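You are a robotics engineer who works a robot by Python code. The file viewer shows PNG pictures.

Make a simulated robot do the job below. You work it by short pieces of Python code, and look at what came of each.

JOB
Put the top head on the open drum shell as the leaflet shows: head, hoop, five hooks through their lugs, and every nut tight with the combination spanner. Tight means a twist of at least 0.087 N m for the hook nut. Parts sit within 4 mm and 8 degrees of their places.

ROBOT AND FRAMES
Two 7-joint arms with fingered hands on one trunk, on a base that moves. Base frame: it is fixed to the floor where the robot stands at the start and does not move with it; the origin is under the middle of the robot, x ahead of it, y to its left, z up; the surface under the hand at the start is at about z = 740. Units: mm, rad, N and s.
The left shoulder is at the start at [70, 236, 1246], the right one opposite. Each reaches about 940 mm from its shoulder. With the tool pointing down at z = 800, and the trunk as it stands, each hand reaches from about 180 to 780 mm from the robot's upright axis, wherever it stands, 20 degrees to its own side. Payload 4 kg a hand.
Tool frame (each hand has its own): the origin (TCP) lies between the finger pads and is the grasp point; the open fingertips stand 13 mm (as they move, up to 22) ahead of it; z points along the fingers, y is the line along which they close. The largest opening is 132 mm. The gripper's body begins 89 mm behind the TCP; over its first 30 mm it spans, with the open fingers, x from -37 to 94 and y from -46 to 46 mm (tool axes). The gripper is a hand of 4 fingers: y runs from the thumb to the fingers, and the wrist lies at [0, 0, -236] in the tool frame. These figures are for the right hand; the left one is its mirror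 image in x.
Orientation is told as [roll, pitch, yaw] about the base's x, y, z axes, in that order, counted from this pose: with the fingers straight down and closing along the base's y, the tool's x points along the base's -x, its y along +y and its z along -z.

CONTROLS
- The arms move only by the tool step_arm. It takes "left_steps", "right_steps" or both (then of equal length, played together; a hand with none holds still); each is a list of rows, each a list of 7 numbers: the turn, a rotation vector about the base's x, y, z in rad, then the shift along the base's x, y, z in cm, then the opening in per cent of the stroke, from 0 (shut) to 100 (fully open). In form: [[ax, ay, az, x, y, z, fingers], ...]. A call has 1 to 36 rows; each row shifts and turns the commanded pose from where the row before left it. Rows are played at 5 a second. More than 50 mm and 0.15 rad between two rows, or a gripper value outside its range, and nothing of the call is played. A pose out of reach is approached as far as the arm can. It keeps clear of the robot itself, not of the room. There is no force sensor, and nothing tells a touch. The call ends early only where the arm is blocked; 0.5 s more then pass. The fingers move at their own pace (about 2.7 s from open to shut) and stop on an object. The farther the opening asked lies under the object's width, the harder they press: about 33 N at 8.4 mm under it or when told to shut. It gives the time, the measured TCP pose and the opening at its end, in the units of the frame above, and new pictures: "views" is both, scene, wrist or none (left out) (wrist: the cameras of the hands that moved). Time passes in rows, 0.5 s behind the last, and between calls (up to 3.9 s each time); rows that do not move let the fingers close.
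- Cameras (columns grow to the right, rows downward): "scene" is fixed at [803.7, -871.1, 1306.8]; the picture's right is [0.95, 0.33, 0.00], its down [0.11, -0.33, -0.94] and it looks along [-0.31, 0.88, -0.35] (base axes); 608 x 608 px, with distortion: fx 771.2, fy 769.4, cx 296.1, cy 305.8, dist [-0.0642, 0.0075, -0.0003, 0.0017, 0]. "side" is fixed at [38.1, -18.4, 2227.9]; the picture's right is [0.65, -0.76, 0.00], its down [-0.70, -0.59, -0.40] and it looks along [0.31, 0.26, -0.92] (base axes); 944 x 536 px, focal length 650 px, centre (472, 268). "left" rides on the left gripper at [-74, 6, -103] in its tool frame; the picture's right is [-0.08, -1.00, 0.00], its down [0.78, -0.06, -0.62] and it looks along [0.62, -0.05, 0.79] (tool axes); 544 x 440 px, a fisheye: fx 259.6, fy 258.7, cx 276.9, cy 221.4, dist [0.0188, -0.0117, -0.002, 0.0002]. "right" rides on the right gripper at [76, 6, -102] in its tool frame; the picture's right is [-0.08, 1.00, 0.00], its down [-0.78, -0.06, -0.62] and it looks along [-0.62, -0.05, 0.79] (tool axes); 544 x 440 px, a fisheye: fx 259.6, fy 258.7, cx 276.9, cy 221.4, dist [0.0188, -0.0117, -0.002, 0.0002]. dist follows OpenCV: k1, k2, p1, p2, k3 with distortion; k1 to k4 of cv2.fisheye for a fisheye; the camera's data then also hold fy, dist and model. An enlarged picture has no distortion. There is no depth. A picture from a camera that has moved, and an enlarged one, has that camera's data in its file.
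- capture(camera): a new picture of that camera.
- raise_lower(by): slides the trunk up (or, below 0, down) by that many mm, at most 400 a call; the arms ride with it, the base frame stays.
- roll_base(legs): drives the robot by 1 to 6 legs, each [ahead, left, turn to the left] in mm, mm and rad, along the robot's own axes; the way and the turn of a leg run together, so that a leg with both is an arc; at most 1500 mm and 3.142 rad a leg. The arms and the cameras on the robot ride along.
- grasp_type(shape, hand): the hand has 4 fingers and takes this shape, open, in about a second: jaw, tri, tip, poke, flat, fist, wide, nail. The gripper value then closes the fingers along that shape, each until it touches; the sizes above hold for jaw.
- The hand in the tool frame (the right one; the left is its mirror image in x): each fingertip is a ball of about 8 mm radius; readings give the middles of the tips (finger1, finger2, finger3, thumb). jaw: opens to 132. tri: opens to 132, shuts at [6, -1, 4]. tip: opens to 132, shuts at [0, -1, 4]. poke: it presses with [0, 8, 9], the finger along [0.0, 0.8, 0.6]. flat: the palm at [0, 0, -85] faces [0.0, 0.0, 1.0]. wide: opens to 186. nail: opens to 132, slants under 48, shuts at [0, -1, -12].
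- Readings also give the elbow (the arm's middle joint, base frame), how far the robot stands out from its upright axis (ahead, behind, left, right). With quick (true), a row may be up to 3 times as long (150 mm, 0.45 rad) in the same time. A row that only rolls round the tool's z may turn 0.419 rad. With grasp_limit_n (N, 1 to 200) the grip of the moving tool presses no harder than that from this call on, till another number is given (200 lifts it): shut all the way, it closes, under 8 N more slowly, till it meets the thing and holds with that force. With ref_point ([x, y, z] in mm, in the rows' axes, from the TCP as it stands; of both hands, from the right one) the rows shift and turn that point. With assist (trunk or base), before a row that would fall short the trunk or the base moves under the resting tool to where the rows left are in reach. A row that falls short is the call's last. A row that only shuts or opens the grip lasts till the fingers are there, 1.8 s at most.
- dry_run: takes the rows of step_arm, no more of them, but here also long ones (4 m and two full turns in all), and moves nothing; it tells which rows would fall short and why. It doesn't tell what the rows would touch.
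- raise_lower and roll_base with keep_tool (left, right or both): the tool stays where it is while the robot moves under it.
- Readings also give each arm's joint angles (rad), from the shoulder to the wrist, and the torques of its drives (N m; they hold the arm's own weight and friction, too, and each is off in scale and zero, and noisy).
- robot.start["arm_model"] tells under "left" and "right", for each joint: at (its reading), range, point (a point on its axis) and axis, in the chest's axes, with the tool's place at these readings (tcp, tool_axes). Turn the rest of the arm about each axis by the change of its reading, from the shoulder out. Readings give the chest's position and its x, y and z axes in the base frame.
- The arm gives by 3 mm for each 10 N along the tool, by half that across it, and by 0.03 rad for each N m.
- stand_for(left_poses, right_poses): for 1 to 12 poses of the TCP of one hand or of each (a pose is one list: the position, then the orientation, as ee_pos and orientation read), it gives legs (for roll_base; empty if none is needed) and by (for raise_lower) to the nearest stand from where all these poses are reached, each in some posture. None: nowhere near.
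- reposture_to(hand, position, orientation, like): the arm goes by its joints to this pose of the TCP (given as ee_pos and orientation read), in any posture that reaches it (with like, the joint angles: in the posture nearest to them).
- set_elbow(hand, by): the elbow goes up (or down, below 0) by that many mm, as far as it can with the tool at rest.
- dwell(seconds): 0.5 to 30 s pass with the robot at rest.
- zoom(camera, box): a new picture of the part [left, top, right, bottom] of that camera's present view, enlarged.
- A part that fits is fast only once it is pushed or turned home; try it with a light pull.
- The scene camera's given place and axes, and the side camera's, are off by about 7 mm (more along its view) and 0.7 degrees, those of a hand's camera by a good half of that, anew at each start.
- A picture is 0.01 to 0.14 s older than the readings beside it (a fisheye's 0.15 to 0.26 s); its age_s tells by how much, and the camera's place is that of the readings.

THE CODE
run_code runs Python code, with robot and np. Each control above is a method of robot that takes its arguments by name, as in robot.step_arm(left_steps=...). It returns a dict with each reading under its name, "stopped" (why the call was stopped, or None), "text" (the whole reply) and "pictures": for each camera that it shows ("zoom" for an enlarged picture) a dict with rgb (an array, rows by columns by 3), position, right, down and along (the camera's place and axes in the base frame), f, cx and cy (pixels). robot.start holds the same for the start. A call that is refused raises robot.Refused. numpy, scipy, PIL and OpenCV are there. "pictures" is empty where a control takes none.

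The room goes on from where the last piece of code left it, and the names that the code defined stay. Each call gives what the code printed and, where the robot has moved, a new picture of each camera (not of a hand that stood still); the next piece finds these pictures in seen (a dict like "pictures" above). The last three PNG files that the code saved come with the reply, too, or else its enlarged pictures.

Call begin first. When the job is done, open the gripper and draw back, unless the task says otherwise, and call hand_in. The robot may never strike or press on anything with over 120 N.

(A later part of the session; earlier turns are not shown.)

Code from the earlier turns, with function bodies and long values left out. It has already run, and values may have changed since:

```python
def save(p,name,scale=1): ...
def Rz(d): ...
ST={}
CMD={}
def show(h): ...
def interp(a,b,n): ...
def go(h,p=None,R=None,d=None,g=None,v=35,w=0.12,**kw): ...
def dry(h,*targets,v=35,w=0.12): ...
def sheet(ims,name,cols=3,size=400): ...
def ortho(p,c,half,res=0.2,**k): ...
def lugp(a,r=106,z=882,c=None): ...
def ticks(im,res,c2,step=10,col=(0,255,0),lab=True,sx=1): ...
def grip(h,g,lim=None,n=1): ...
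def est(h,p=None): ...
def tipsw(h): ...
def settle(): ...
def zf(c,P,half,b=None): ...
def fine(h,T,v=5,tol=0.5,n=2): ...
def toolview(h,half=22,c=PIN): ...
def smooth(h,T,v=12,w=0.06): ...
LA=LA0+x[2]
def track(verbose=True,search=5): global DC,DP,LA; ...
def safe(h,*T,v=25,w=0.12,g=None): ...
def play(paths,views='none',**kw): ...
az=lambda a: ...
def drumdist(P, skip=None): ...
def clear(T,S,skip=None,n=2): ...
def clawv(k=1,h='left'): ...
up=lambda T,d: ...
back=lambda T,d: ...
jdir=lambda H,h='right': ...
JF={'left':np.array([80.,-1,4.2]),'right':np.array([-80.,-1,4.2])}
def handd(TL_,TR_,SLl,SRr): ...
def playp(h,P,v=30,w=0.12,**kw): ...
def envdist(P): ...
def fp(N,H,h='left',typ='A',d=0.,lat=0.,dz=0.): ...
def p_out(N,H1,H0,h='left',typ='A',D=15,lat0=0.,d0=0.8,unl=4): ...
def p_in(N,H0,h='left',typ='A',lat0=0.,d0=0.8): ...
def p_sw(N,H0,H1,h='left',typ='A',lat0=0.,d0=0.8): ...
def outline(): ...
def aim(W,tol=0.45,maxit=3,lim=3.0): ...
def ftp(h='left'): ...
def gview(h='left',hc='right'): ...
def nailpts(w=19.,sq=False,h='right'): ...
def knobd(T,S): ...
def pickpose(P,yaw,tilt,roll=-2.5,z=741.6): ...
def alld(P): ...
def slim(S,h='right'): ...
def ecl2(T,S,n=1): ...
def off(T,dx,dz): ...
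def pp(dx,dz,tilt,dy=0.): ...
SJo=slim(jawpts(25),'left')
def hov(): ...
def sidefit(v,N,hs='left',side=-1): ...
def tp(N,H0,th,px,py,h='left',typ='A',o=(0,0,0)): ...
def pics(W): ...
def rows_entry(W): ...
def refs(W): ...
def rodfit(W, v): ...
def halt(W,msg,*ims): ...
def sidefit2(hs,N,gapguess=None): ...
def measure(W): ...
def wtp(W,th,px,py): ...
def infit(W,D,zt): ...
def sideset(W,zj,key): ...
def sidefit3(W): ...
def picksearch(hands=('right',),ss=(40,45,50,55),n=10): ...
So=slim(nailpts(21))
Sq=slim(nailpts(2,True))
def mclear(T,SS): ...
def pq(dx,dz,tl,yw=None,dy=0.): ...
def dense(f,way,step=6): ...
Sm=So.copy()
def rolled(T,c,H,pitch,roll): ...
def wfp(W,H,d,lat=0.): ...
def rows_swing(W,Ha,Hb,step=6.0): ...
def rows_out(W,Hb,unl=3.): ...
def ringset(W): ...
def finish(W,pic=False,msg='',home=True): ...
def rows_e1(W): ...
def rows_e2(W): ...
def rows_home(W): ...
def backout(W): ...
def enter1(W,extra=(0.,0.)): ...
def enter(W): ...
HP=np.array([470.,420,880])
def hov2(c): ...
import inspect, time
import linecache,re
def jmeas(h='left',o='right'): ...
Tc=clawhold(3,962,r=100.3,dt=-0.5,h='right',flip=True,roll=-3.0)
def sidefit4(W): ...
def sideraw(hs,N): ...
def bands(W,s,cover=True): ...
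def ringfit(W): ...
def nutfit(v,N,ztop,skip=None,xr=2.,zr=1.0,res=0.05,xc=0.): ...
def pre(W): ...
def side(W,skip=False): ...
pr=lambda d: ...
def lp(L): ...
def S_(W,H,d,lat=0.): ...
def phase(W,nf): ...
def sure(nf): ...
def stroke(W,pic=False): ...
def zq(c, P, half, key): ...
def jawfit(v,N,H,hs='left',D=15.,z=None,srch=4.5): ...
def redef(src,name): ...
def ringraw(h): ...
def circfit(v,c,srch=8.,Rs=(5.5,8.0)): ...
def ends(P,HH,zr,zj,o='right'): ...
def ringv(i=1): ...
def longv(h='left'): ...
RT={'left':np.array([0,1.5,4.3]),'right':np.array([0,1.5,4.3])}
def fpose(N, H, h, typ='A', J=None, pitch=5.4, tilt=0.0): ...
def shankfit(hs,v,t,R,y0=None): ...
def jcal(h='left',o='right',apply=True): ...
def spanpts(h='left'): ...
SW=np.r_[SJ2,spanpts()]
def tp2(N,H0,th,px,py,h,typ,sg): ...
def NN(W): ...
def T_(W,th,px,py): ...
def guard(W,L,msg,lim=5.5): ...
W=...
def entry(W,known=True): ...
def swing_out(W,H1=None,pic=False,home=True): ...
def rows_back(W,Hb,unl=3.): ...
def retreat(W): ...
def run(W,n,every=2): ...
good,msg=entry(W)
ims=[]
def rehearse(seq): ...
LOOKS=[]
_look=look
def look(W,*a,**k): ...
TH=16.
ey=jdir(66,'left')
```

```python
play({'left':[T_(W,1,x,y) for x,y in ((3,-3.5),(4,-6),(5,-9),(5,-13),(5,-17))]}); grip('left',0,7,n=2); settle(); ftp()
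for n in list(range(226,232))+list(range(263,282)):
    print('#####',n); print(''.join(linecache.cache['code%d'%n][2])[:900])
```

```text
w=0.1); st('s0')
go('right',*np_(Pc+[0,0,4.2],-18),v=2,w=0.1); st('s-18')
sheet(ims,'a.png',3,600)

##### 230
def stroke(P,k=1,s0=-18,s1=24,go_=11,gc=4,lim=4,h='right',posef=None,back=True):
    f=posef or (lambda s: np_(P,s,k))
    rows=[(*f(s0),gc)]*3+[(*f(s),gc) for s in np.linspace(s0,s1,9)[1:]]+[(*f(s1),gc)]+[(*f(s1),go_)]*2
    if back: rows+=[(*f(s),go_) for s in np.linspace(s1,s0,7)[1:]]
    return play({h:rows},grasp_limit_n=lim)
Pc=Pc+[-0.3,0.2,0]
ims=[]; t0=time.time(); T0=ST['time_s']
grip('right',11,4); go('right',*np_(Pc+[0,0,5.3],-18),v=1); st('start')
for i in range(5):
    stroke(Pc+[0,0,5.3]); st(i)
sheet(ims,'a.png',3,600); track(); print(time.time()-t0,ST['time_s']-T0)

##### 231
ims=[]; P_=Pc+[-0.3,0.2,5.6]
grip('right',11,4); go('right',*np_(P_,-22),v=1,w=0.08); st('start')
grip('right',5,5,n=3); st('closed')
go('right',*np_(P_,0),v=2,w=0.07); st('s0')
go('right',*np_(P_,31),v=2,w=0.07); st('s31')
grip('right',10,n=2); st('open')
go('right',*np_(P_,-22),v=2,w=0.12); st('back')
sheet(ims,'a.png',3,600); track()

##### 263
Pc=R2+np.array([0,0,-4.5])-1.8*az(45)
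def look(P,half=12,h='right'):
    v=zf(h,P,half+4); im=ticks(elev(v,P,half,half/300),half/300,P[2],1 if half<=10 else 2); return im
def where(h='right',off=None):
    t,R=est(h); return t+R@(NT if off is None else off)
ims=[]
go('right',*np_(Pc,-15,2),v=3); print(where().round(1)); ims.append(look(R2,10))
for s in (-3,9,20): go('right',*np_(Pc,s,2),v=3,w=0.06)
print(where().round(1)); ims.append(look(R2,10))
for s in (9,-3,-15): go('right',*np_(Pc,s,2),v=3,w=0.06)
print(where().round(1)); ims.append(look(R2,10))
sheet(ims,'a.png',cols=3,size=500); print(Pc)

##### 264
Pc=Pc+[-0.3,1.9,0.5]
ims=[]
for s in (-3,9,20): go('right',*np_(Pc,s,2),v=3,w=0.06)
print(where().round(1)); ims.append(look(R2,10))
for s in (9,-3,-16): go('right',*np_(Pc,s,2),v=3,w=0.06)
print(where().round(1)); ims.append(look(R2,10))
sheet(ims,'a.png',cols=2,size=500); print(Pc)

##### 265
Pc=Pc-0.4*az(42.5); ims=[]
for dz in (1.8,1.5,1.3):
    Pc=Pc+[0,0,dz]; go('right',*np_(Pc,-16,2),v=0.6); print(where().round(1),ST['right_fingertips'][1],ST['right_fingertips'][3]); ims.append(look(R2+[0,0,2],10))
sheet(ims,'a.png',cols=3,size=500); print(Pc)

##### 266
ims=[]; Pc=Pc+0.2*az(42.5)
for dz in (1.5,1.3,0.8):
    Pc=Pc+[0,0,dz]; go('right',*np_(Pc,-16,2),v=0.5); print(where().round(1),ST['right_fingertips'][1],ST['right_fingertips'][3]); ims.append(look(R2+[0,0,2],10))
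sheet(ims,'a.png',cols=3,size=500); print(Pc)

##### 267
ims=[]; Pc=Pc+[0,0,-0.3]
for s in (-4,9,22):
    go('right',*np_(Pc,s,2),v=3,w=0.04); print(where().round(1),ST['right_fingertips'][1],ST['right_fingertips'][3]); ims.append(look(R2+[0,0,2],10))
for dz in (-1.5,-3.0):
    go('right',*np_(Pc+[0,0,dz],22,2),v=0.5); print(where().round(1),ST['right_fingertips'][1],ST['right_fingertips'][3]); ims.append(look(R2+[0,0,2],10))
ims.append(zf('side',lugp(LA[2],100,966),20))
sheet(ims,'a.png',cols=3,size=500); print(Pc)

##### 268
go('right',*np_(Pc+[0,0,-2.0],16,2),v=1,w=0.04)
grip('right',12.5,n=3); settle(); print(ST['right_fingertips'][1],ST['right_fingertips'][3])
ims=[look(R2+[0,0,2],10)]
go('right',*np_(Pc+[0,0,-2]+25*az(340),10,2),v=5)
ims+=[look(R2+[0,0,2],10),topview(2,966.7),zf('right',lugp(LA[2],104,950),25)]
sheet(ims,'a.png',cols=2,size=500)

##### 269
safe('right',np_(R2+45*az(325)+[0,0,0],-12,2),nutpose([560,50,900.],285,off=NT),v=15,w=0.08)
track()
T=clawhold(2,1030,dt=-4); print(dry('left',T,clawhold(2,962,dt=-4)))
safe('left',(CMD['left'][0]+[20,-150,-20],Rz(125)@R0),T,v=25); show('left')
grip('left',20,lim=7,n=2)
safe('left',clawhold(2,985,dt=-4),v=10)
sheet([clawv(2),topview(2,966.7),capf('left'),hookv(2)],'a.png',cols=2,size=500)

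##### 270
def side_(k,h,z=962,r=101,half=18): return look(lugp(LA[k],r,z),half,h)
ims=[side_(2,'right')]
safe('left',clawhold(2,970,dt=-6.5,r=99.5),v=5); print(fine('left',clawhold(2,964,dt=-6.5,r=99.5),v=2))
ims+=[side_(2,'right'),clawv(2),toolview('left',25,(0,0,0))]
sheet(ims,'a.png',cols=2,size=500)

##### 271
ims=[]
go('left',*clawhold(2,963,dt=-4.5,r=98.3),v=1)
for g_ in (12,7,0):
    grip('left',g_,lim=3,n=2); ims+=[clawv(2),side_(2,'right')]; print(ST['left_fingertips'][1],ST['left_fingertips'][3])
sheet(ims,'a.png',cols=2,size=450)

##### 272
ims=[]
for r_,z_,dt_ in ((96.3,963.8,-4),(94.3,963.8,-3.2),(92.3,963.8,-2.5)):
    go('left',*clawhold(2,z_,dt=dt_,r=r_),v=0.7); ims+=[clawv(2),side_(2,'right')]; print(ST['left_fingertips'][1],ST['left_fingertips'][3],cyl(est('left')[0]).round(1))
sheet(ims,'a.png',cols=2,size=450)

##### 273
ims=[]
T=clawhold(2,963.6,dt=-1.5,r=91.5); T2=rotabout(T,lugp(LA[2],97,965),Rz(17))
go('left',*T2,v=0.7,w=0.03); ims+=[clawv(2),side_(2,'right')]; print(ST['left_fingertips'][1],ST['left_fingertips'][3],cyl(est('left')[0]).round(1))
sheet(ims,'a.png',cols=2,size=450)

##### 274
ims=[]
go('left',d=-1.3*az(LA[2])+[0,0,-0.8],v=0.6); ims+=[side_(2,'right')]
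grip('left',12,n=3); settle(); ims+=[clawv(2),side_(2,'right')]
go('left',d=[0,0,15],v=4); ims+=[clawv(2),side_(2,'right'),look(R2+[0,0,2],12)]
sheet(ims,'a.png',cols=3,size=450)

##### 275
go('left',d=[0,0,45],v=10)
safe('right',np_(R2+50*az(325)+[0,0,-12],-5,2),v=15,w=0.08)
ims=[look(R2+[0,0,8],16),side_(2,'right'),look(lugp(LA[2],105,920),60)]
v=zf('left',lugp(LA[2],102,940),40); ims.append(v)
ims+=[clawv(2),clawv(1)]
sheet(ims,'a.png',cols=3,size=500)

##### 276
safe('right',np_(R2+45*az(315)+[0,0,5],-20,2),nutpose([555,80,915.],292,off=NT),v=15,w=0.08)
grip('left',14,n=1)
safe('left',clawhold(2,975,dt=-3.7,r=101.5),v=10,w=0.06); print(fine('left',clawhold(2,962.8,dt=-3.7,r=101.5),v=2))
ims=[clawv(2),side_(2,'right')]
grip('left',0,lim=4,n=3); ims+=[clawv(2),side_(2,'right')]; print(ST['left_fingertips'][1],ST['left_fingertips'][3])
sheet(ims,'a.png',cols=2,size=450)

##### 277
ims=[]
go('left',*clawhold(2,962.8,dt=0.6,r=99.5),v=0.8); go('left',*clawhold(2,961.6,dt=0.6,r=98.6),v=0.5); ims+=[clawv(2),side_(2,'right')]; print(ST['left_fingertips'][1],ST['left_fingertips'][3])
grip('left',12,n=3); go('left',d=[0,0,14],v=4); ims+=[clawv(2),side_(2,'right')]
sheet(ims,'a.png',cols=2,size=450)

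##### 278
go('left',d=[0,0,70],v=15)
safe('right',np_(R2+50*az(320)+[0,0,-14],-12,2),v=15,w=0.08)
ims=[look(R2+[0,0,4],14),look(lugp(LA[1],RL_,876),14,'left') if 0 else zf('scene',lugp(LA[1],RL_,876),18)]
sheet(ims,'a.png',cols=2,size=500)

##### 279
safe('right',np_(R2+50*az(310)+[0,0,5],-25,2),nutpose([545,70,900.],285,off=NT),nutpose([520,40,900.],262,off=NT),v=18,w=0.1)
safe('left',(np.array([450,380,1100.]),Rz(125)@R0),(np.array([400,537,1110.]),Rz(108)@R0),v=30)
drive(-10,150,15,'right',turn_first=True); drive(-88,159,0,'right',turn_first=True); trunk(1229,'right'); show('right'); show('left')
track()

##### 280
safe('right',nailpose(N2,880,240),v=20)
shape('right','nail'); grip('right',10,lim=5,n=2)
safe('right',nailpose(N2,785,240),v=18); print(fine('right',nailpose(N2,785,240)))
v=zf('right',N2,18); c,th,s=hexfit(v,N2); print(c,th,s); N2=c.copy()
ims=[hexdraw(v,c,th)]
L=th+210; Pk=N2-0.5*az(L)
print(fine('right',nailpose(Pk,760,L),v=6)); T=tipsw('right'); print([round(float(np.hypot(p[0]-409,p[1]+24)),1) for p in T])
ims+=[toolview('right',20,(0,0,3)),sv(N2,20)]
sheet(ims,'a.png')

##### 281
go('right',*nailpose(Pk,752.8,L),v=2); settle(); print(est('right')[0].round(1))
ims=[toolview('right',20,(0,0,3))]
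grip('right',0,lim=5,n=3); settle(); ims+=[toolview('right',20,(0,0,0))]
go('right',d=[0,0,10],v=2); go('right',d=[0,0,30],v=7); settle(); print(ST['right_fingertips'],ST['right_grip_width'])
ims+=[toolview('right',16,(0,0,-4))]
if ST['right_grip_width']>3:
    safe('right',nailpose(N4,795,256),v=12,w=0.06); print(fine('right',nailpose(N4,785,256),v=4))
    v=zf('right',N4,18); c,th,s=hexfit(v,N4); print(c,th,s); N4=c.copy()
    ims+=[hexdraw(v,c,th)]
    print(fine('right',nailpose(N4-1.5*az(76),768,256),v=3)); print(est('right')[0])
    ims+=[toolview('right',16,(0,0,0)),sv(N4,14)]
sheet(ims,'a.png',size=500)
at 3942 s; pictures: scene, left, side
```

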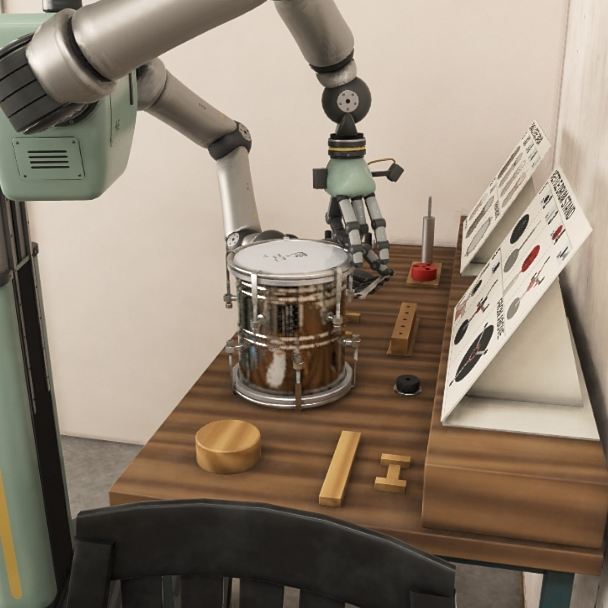

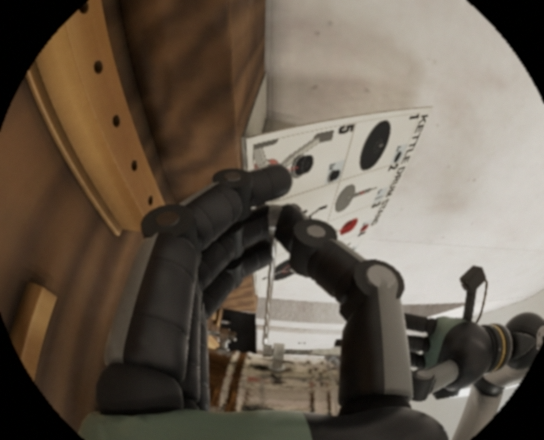

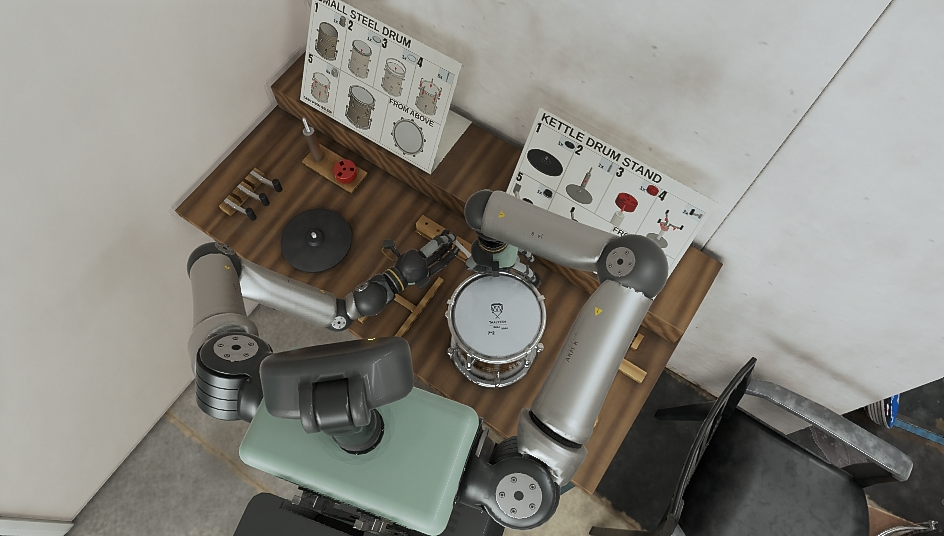

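```python
def footd(P,a):
    Q=np.array([np.r_[P[:2],744.]+az(a)*s for s in np.linspace(-56,68,9)]); e=envdist(Q); e.pop('table'); d=drumdist(Q)
    return min(min(v.min() for v in e.values()),min(v.min() for v in d.values()),np.hypot(Q[:,0]-604,Q[:,1]-261).min()-23)-11
res=[]
for x in range(470,640,12):
    for y in range(90,480,12):
        for a in (20,35,50,65,80,95):
            P_=np.array([x,y,0.]); fd=footd(P_,a)
            if fd>10: m=mclear(pickpose(P_,a+180,0),(So,Sm)); res.append((round(min(m[0],fd+8),1),x,y,a,round(fd),m))
res.sort(key=lambda r:-r[0]); print(*res[:8],sep='\n')
grip('right',14,7,n=3); cl=clawv(3,'right'); smooth('right',up(Tc,45),v=12); track()
HH=45.; Nh=HP-az(HH)*55; Ta=fp(W['N'],65,d=35,dz=0); Tb=fp(Nh,HH); PP=interp(CMD['left'],Ta,5)+interp(Ta,Tb,8); print(min(clear(T,SW,n=1)[0][0] for T in PP),min(ecl2(T,SW)[0][0] for T in PP))
safe('left',Ta,Tb,v=12); TRh=pickpose(HP,HH+180,0,z=878); safe('right',up(TRh,110),up(TRh,32),v=20); settle()
ims=jcal(); ftp(); sheet(ims+[cl,longv()],'a.png',3,520)
```

```text
(10.7, 578, 126, 35, 13, (10.7, 'board', 39))
(10.5, 578, 138, 35, 18, (10.5, 'shelf', 59))
(9.2, 578, 150, 35, 17, (9.2, 'shelf', 59))
(8.1, 542, 114, 65, 12, (8.1, 'board', 19))
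(7.9, 578, 162, 35, 16, (7.9, 'shelf', 59))
(6.7, 566, 174, 35, 17, (6.7, 'lug2', 62))
(6.6, 578, 174, 35, 14, (6.6, 'shelf', 59))
(5.9, 542, 126, 65, 18, (5.9, 'foot', 7))
drum [413.555 226.997   0.869] change [ 0.004 -0.416 -0.229] res 0.03 [0.78, 0.84, 0.94]
6.1 51.6
J [123.967  -4.082   5.455] {'s': 5.59, 'y55': -2.07, 'sl': -1.5, 'sl2': -2.1, 'th': 3.9, 'yj': -3.72, 'P': [426.66, 385.12, 880.67]} {'lat': -0.32, 'dep': -0.88, 'ang': 0.0, 's': 2.58} cam above jaws 3.6
left w 0.1 fy [ 2.8  6.3  6.5 -5.5] fz [4.2 5.3 3.8 2.6] fx [-22.3   0.3  23.6   1.1]
at 3953 s; pictures: scene, right, left, side, a.png
```

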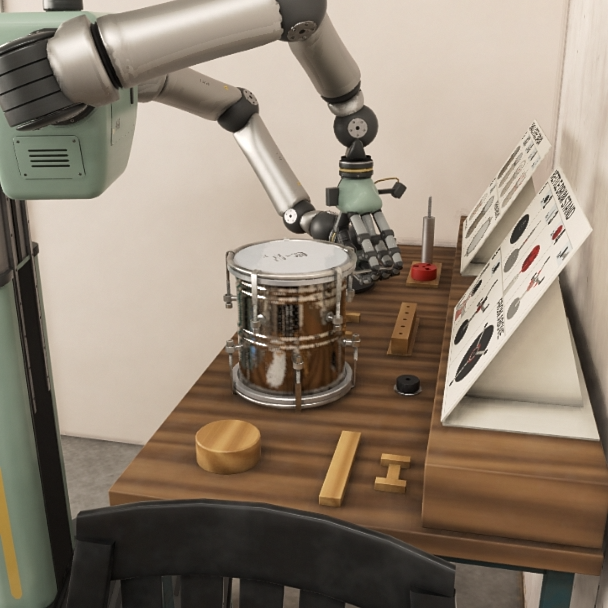

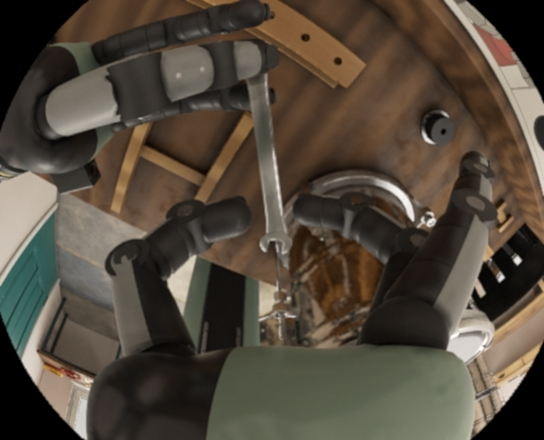

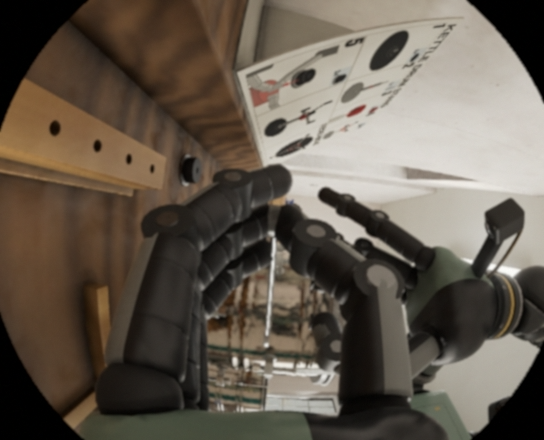

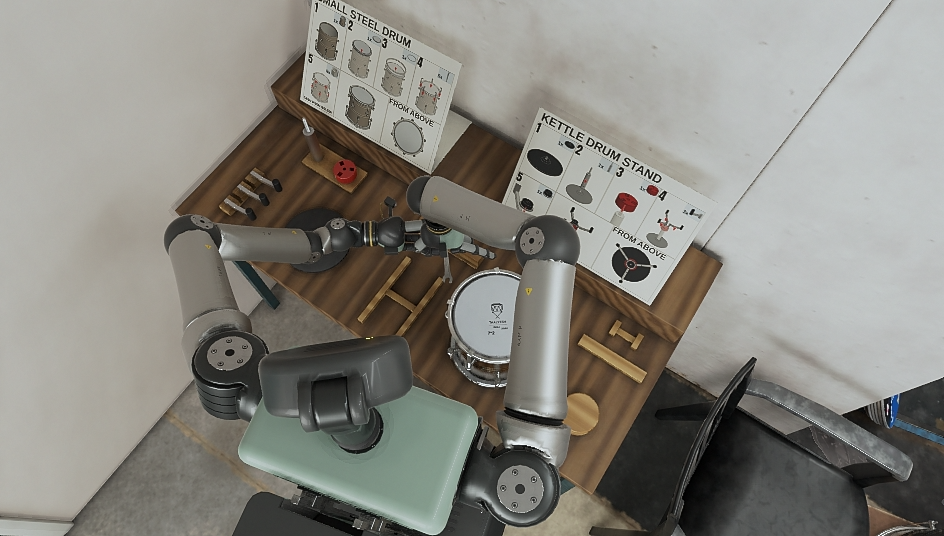

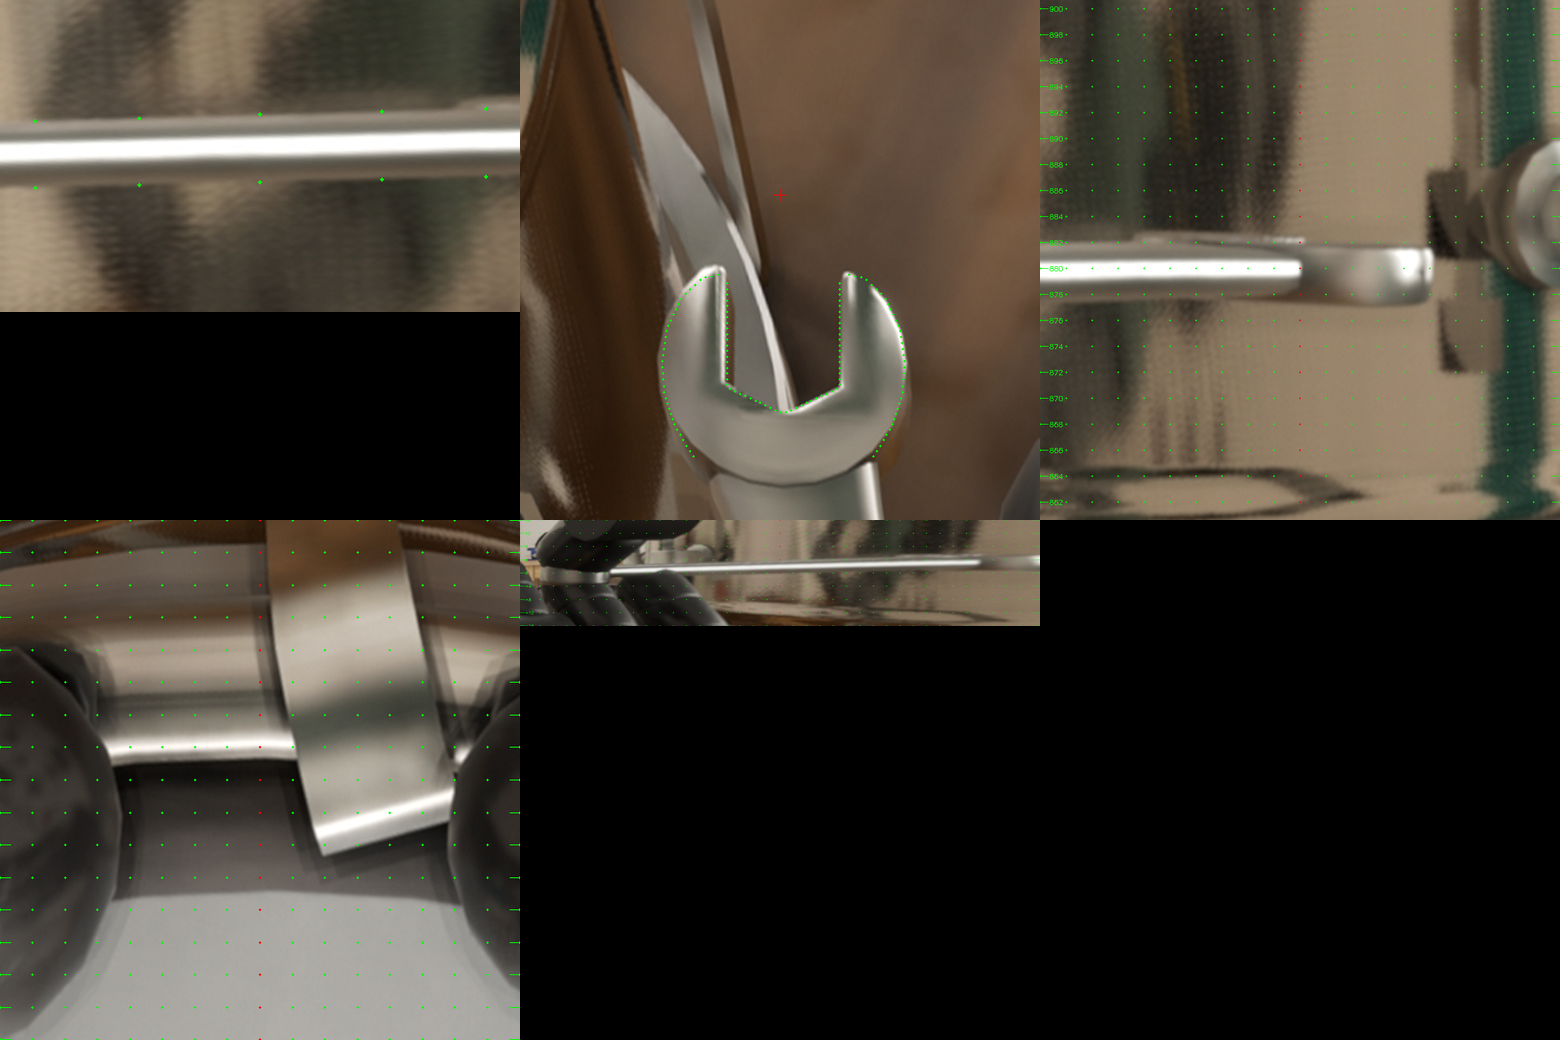

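```python
c_=lugp(LA[3],105.6,905); kw=dict(ex=-az(LA[3]+90),ey=-az(LA[3]))
ims=[ticks(ortho(v_,c_,16,0.0533,**kw),0.0533,0,2,lab=False) for v_ in (W['L']['v'],W['ref'])]
t,R=est('left'); Jm=t+R@JF['left']+[0,0,-0.6]; Rg=t+R@RT['left']; d=Rg-Jm; P=Jm+d*57/124; HH=float(np.degrees(np.arctan2(d[1],d[0]))); print(P,HH)
TRh=pickpose(P,HH+180,0,z=P[2]-2); smooth('right',up(TRh,14),v=8); print(fine('right',TRh,v=4)); a=hov2(P)
sheet(ims+a,'a.png',2,600)
```

```text
[470.3   421.507 879.986] 44.63931424471107
[ 0.022 -0.104  0.448]
at 3957 s; pictures: scene, right, side, a.png
```

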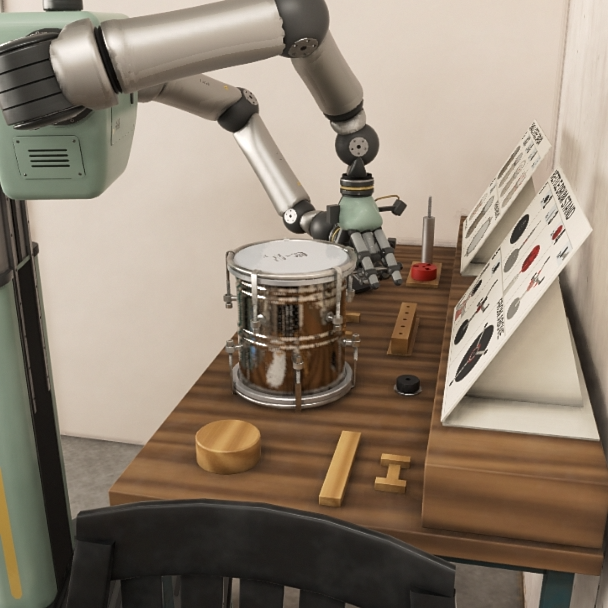

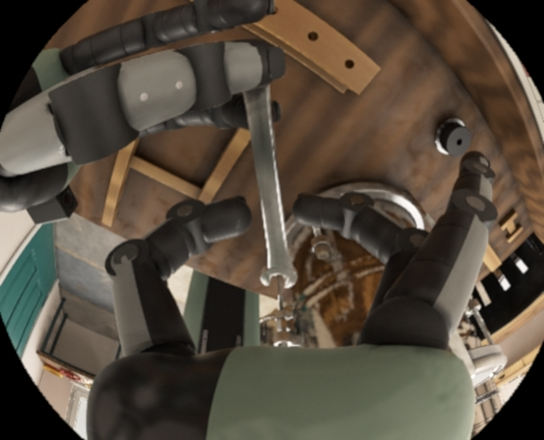

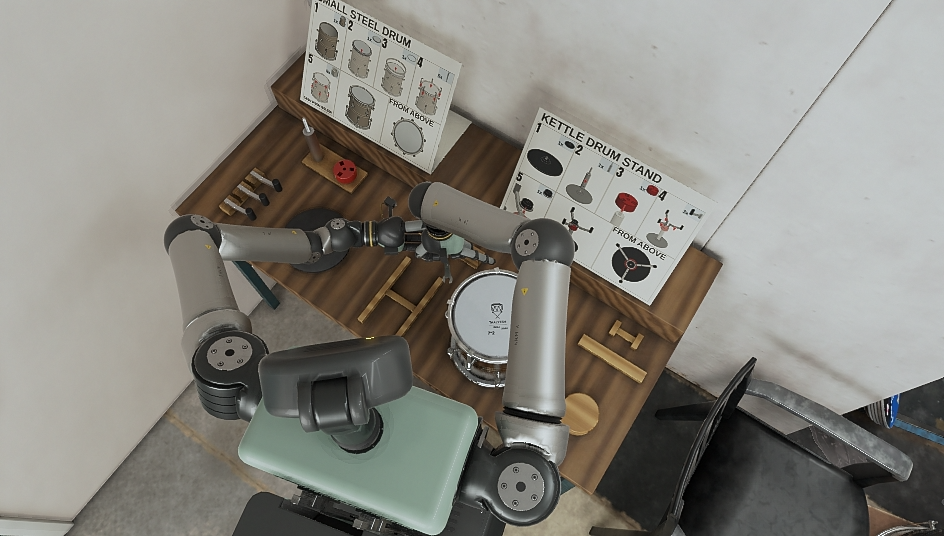

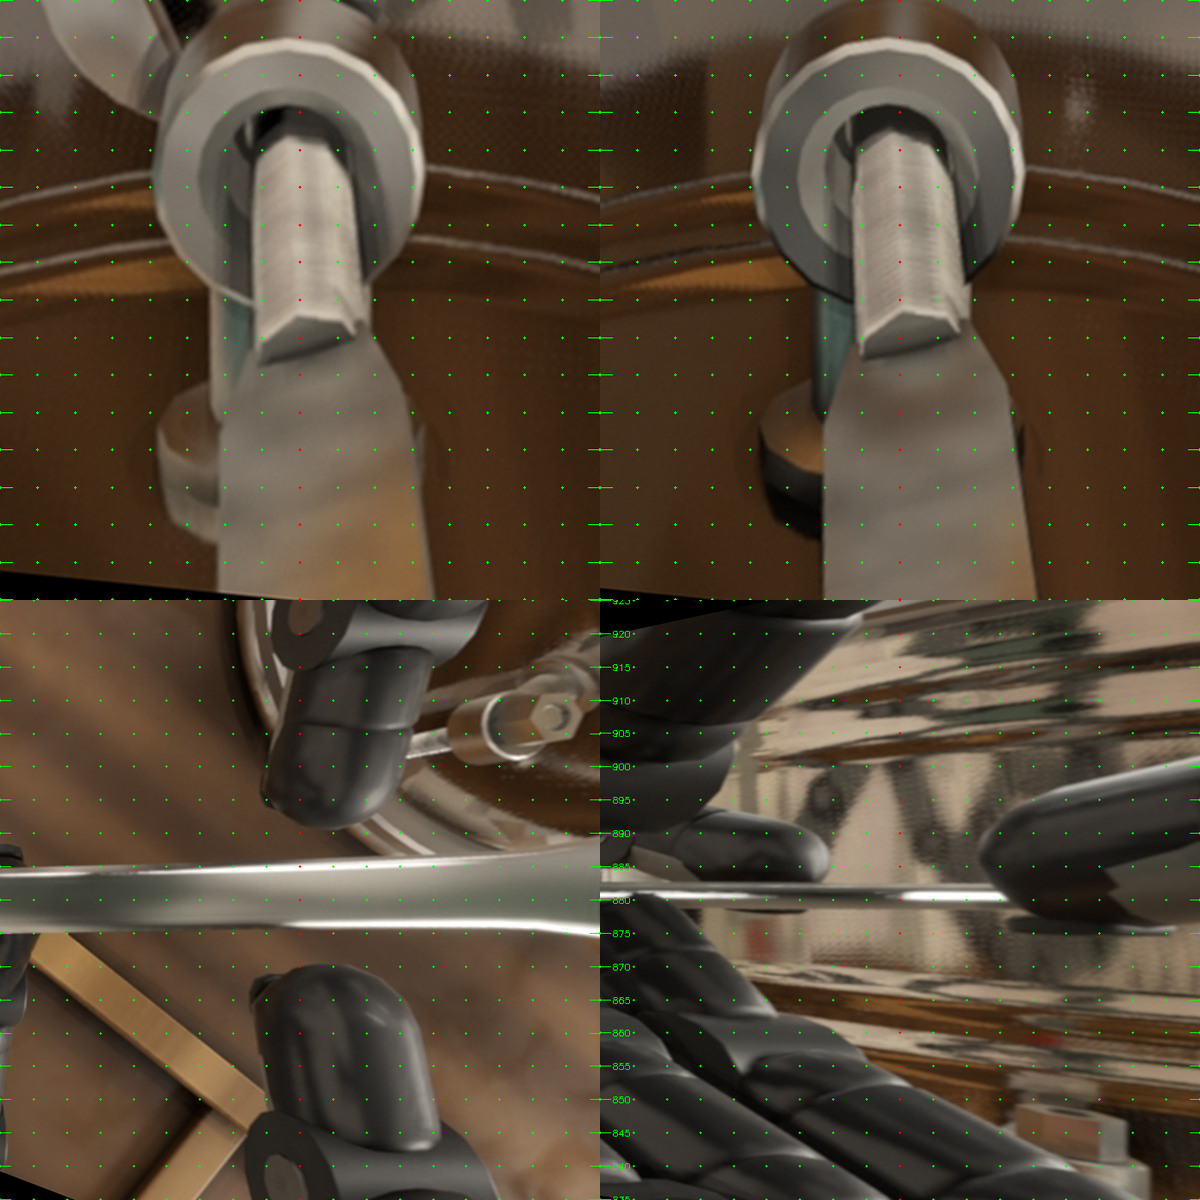

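```python
P=P+[0,0,1.0]; TRh=pickpose(P,HH+180,0,z=P[2]-2); go('right',*TRh,v=1); grip('right',0,5,n=2); settle(); settle(); tw=tipsw('right'); print(ST['right_grip_width'],tw[[1,3]],P)
b=hov2(P)
assert 2<ST['right_grip_width']<5.5 and abs(tw[1,2]-tw[3,2])<2.2
grip('left',7,8,n=2); grip('left',18,8,n=2); settle(); ftp(); c=hov2(P)
sheet(b+c,'a.png',2,600)
```

```text
3.9 [[476.92  414.854 887.004]
 [462.666 430.047 887.289]] [470.3   421.507 880.986]
left w 22.9 fy [ 20.2  20.5  20.3 -20.6] fz [4.4 5.  5.3 4.2] fx [-23.    0.5  23.7  -0.2]
at 3963 s; pictures: scene, right, left, side, a.png
```

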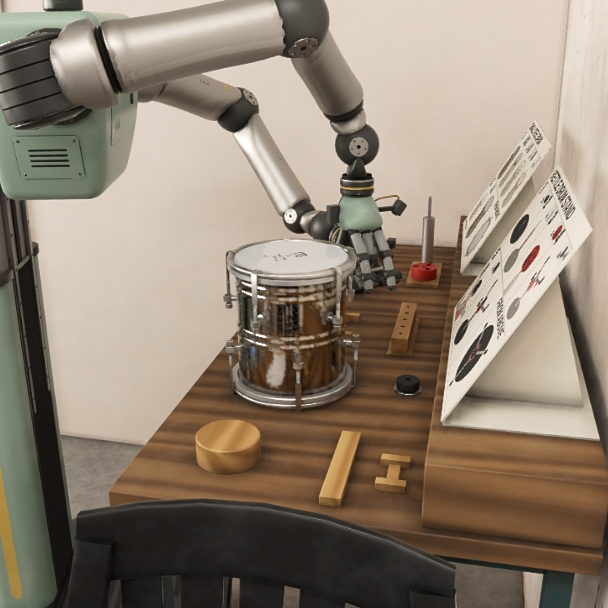

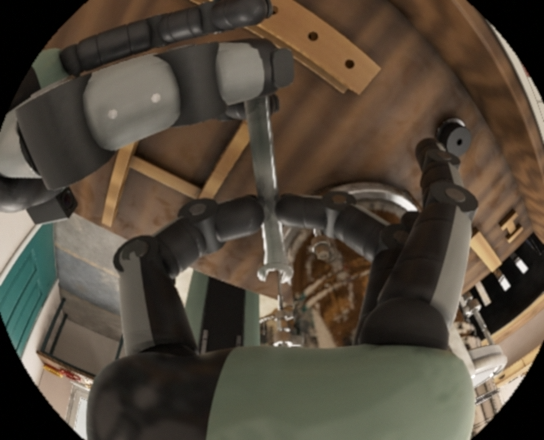

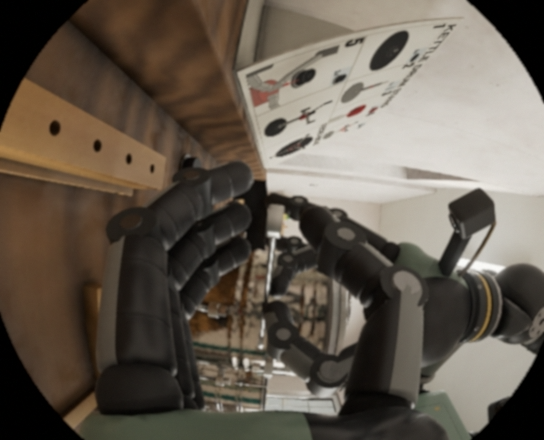

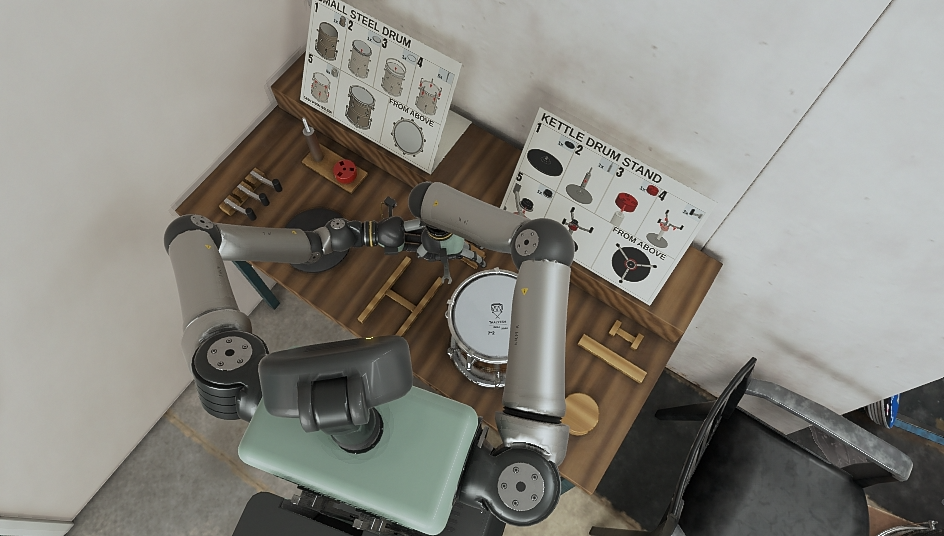

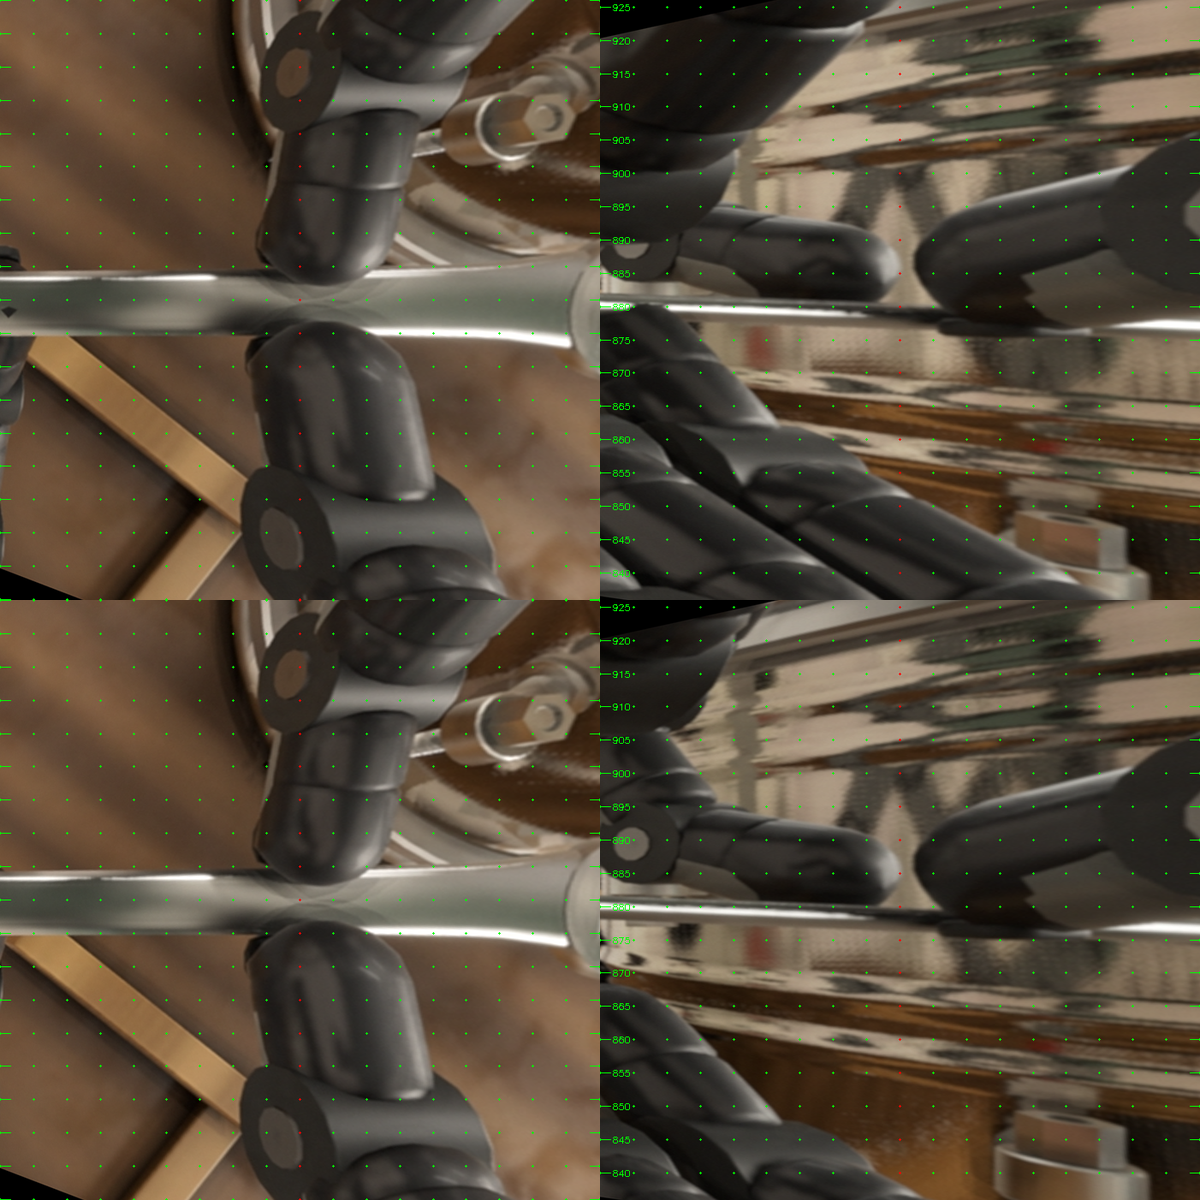

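```python
smooth('left',back(CMD['left'],60),v=12)
PK=np.array([580.,138,0]); Tk=pickpose(PK,215,0,z=743.)
SPp=np.array([[s,-1.2,-5,10 if abs(s)>45 else 6] for s in np.linspace(-57,67,9)])
way=[up(TRh,130),pickpose([560,200,0],218,0,z=1010),pickpose([600,128,0],215,0,z=960),pickpose([592,130,0],215,0,z=880),pickpose([582,137,0],215,0,z=830),Tk]
PP=[]; a=CMD['right']
for b in way: PP+=interp(a,b,8); a=b
print([(mclear(T,(Sq,))[:2]) for T in PP[::2]]); print([clear(T,SPp,n=1)[0][:2] for T in PP[::3]],min(handd(CMD['left'],T,SJo,Sq) for T in PP)); print(dry('right',*way))
```

```text
[(36.4, 'lug3'), (39.8, 'hook3'), (39.8, 'hook3'), (44.6, 'hook3'), (40.6, 'hook3'), (41.3, 'hoop'), (46.7, 'hook3'), (49.6, 'hoop'), (53.7, 'hoop'), (51.7, 'hoop'), (53.1, 'hook2'), (56.6, 'hook2'), (53.1, 'hook2'), (46.1, 'hook2'), (43.7, 'hook2'), (41.7, 'hook2'), (35.4, 'hook2'), (26.3, 'shelf'), (19.4, 'shelf'), (17.4, 'shelf'), (18.6, 'shelf'), (19.1, 'shelf'), (19.2, 'lug2'), (12.6, 'board')]
[(57.3, 'bead'), (42.4, 'hoop'), (50.2, 'hoop'), (36.4, 'hoop'), (36.6, 'hoop'), (35.8, 'hook2'), (36.2, 'hook2'), (58.2, 'hook2'), (76.9, 'hook2'), (74.8, 'hook2'), (69.3, 'lug2'), (66.7, 'lug2'), (67.7, 'lug2'), (63.1, 'low1'), (64.4, 'low1'), (57.3, 'foot')] 50.79549993597226
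every row is in reach
right fingertips at the last pose, as now bent (base frame): [[646.0, 81.0, 741.0], [585.0, 128.0, 750.0], [609.0, 55.0, 742.0], [573.0, 147.0, 751.0]]
at 3964 s; pictures: scene, left, side
```

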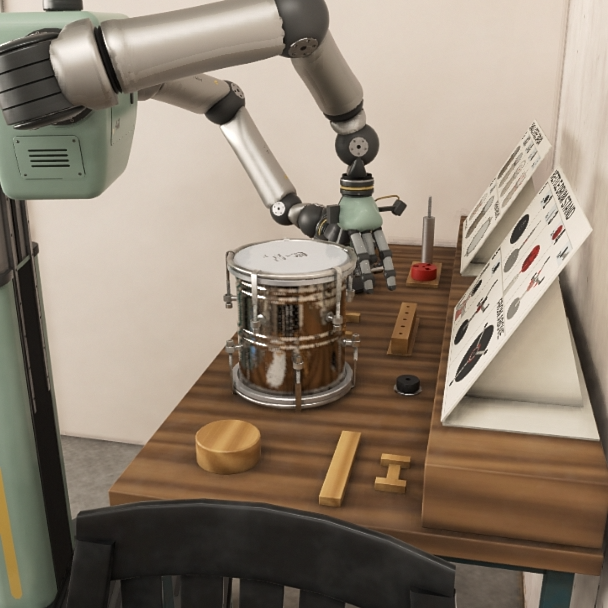

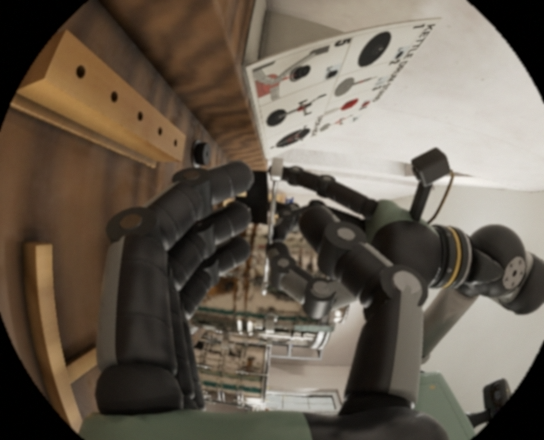

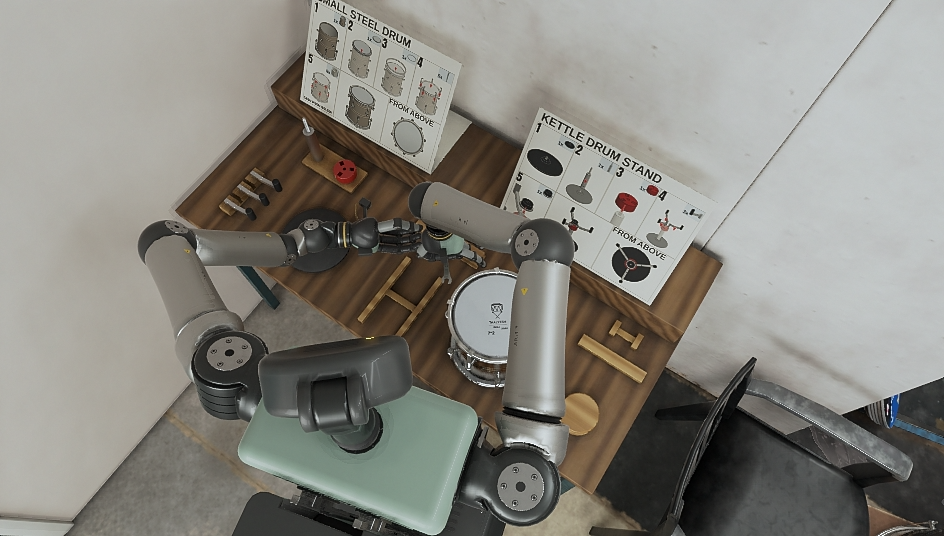

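```python
Tk=pickpose(PK,215,0,roll=0.,z=742.6); way[-1]=up(Tk,14)
for T in way: smooth('right',T,v=18)
print(fine('right',up(Tk,6),v=3)); a=toolview('right',70,(0,0,0)); go('right',*Tk,v=1.5); settle(); print(est('right')[0]-Tk[0],tipsw('right')[:,2])
grip('right',7,5,n=2); grip('right',16,5,n=2); smooth('right',up(Tk,40),v=8); b=zf('right',np.r_[PK[:2],745],75); PKREF=b
playp('right',way[-2::-1][:3],v=25); sheet([a,ortho(b,np.r_[PK[:2],745],75,0.25)],'a.png',2,600); show('right')
```

```text
[ 0.401 -0.051  0.273]
[0.021 1.98  3.31 ] [745.585 753.113 745.099 754.807]
right pos [599.  124.8 957. ] ori [   1.432   -0.229 -145.13 ] w 21.8 err [-1.763 -2.111 -0.055] [ 0.744  0.799 -0.132] q [ 1.972  0.703 -2.082  1.761 -1.297  0.232 -2.381]
at 3993 s; pictures: scene, right, side, a.png
```

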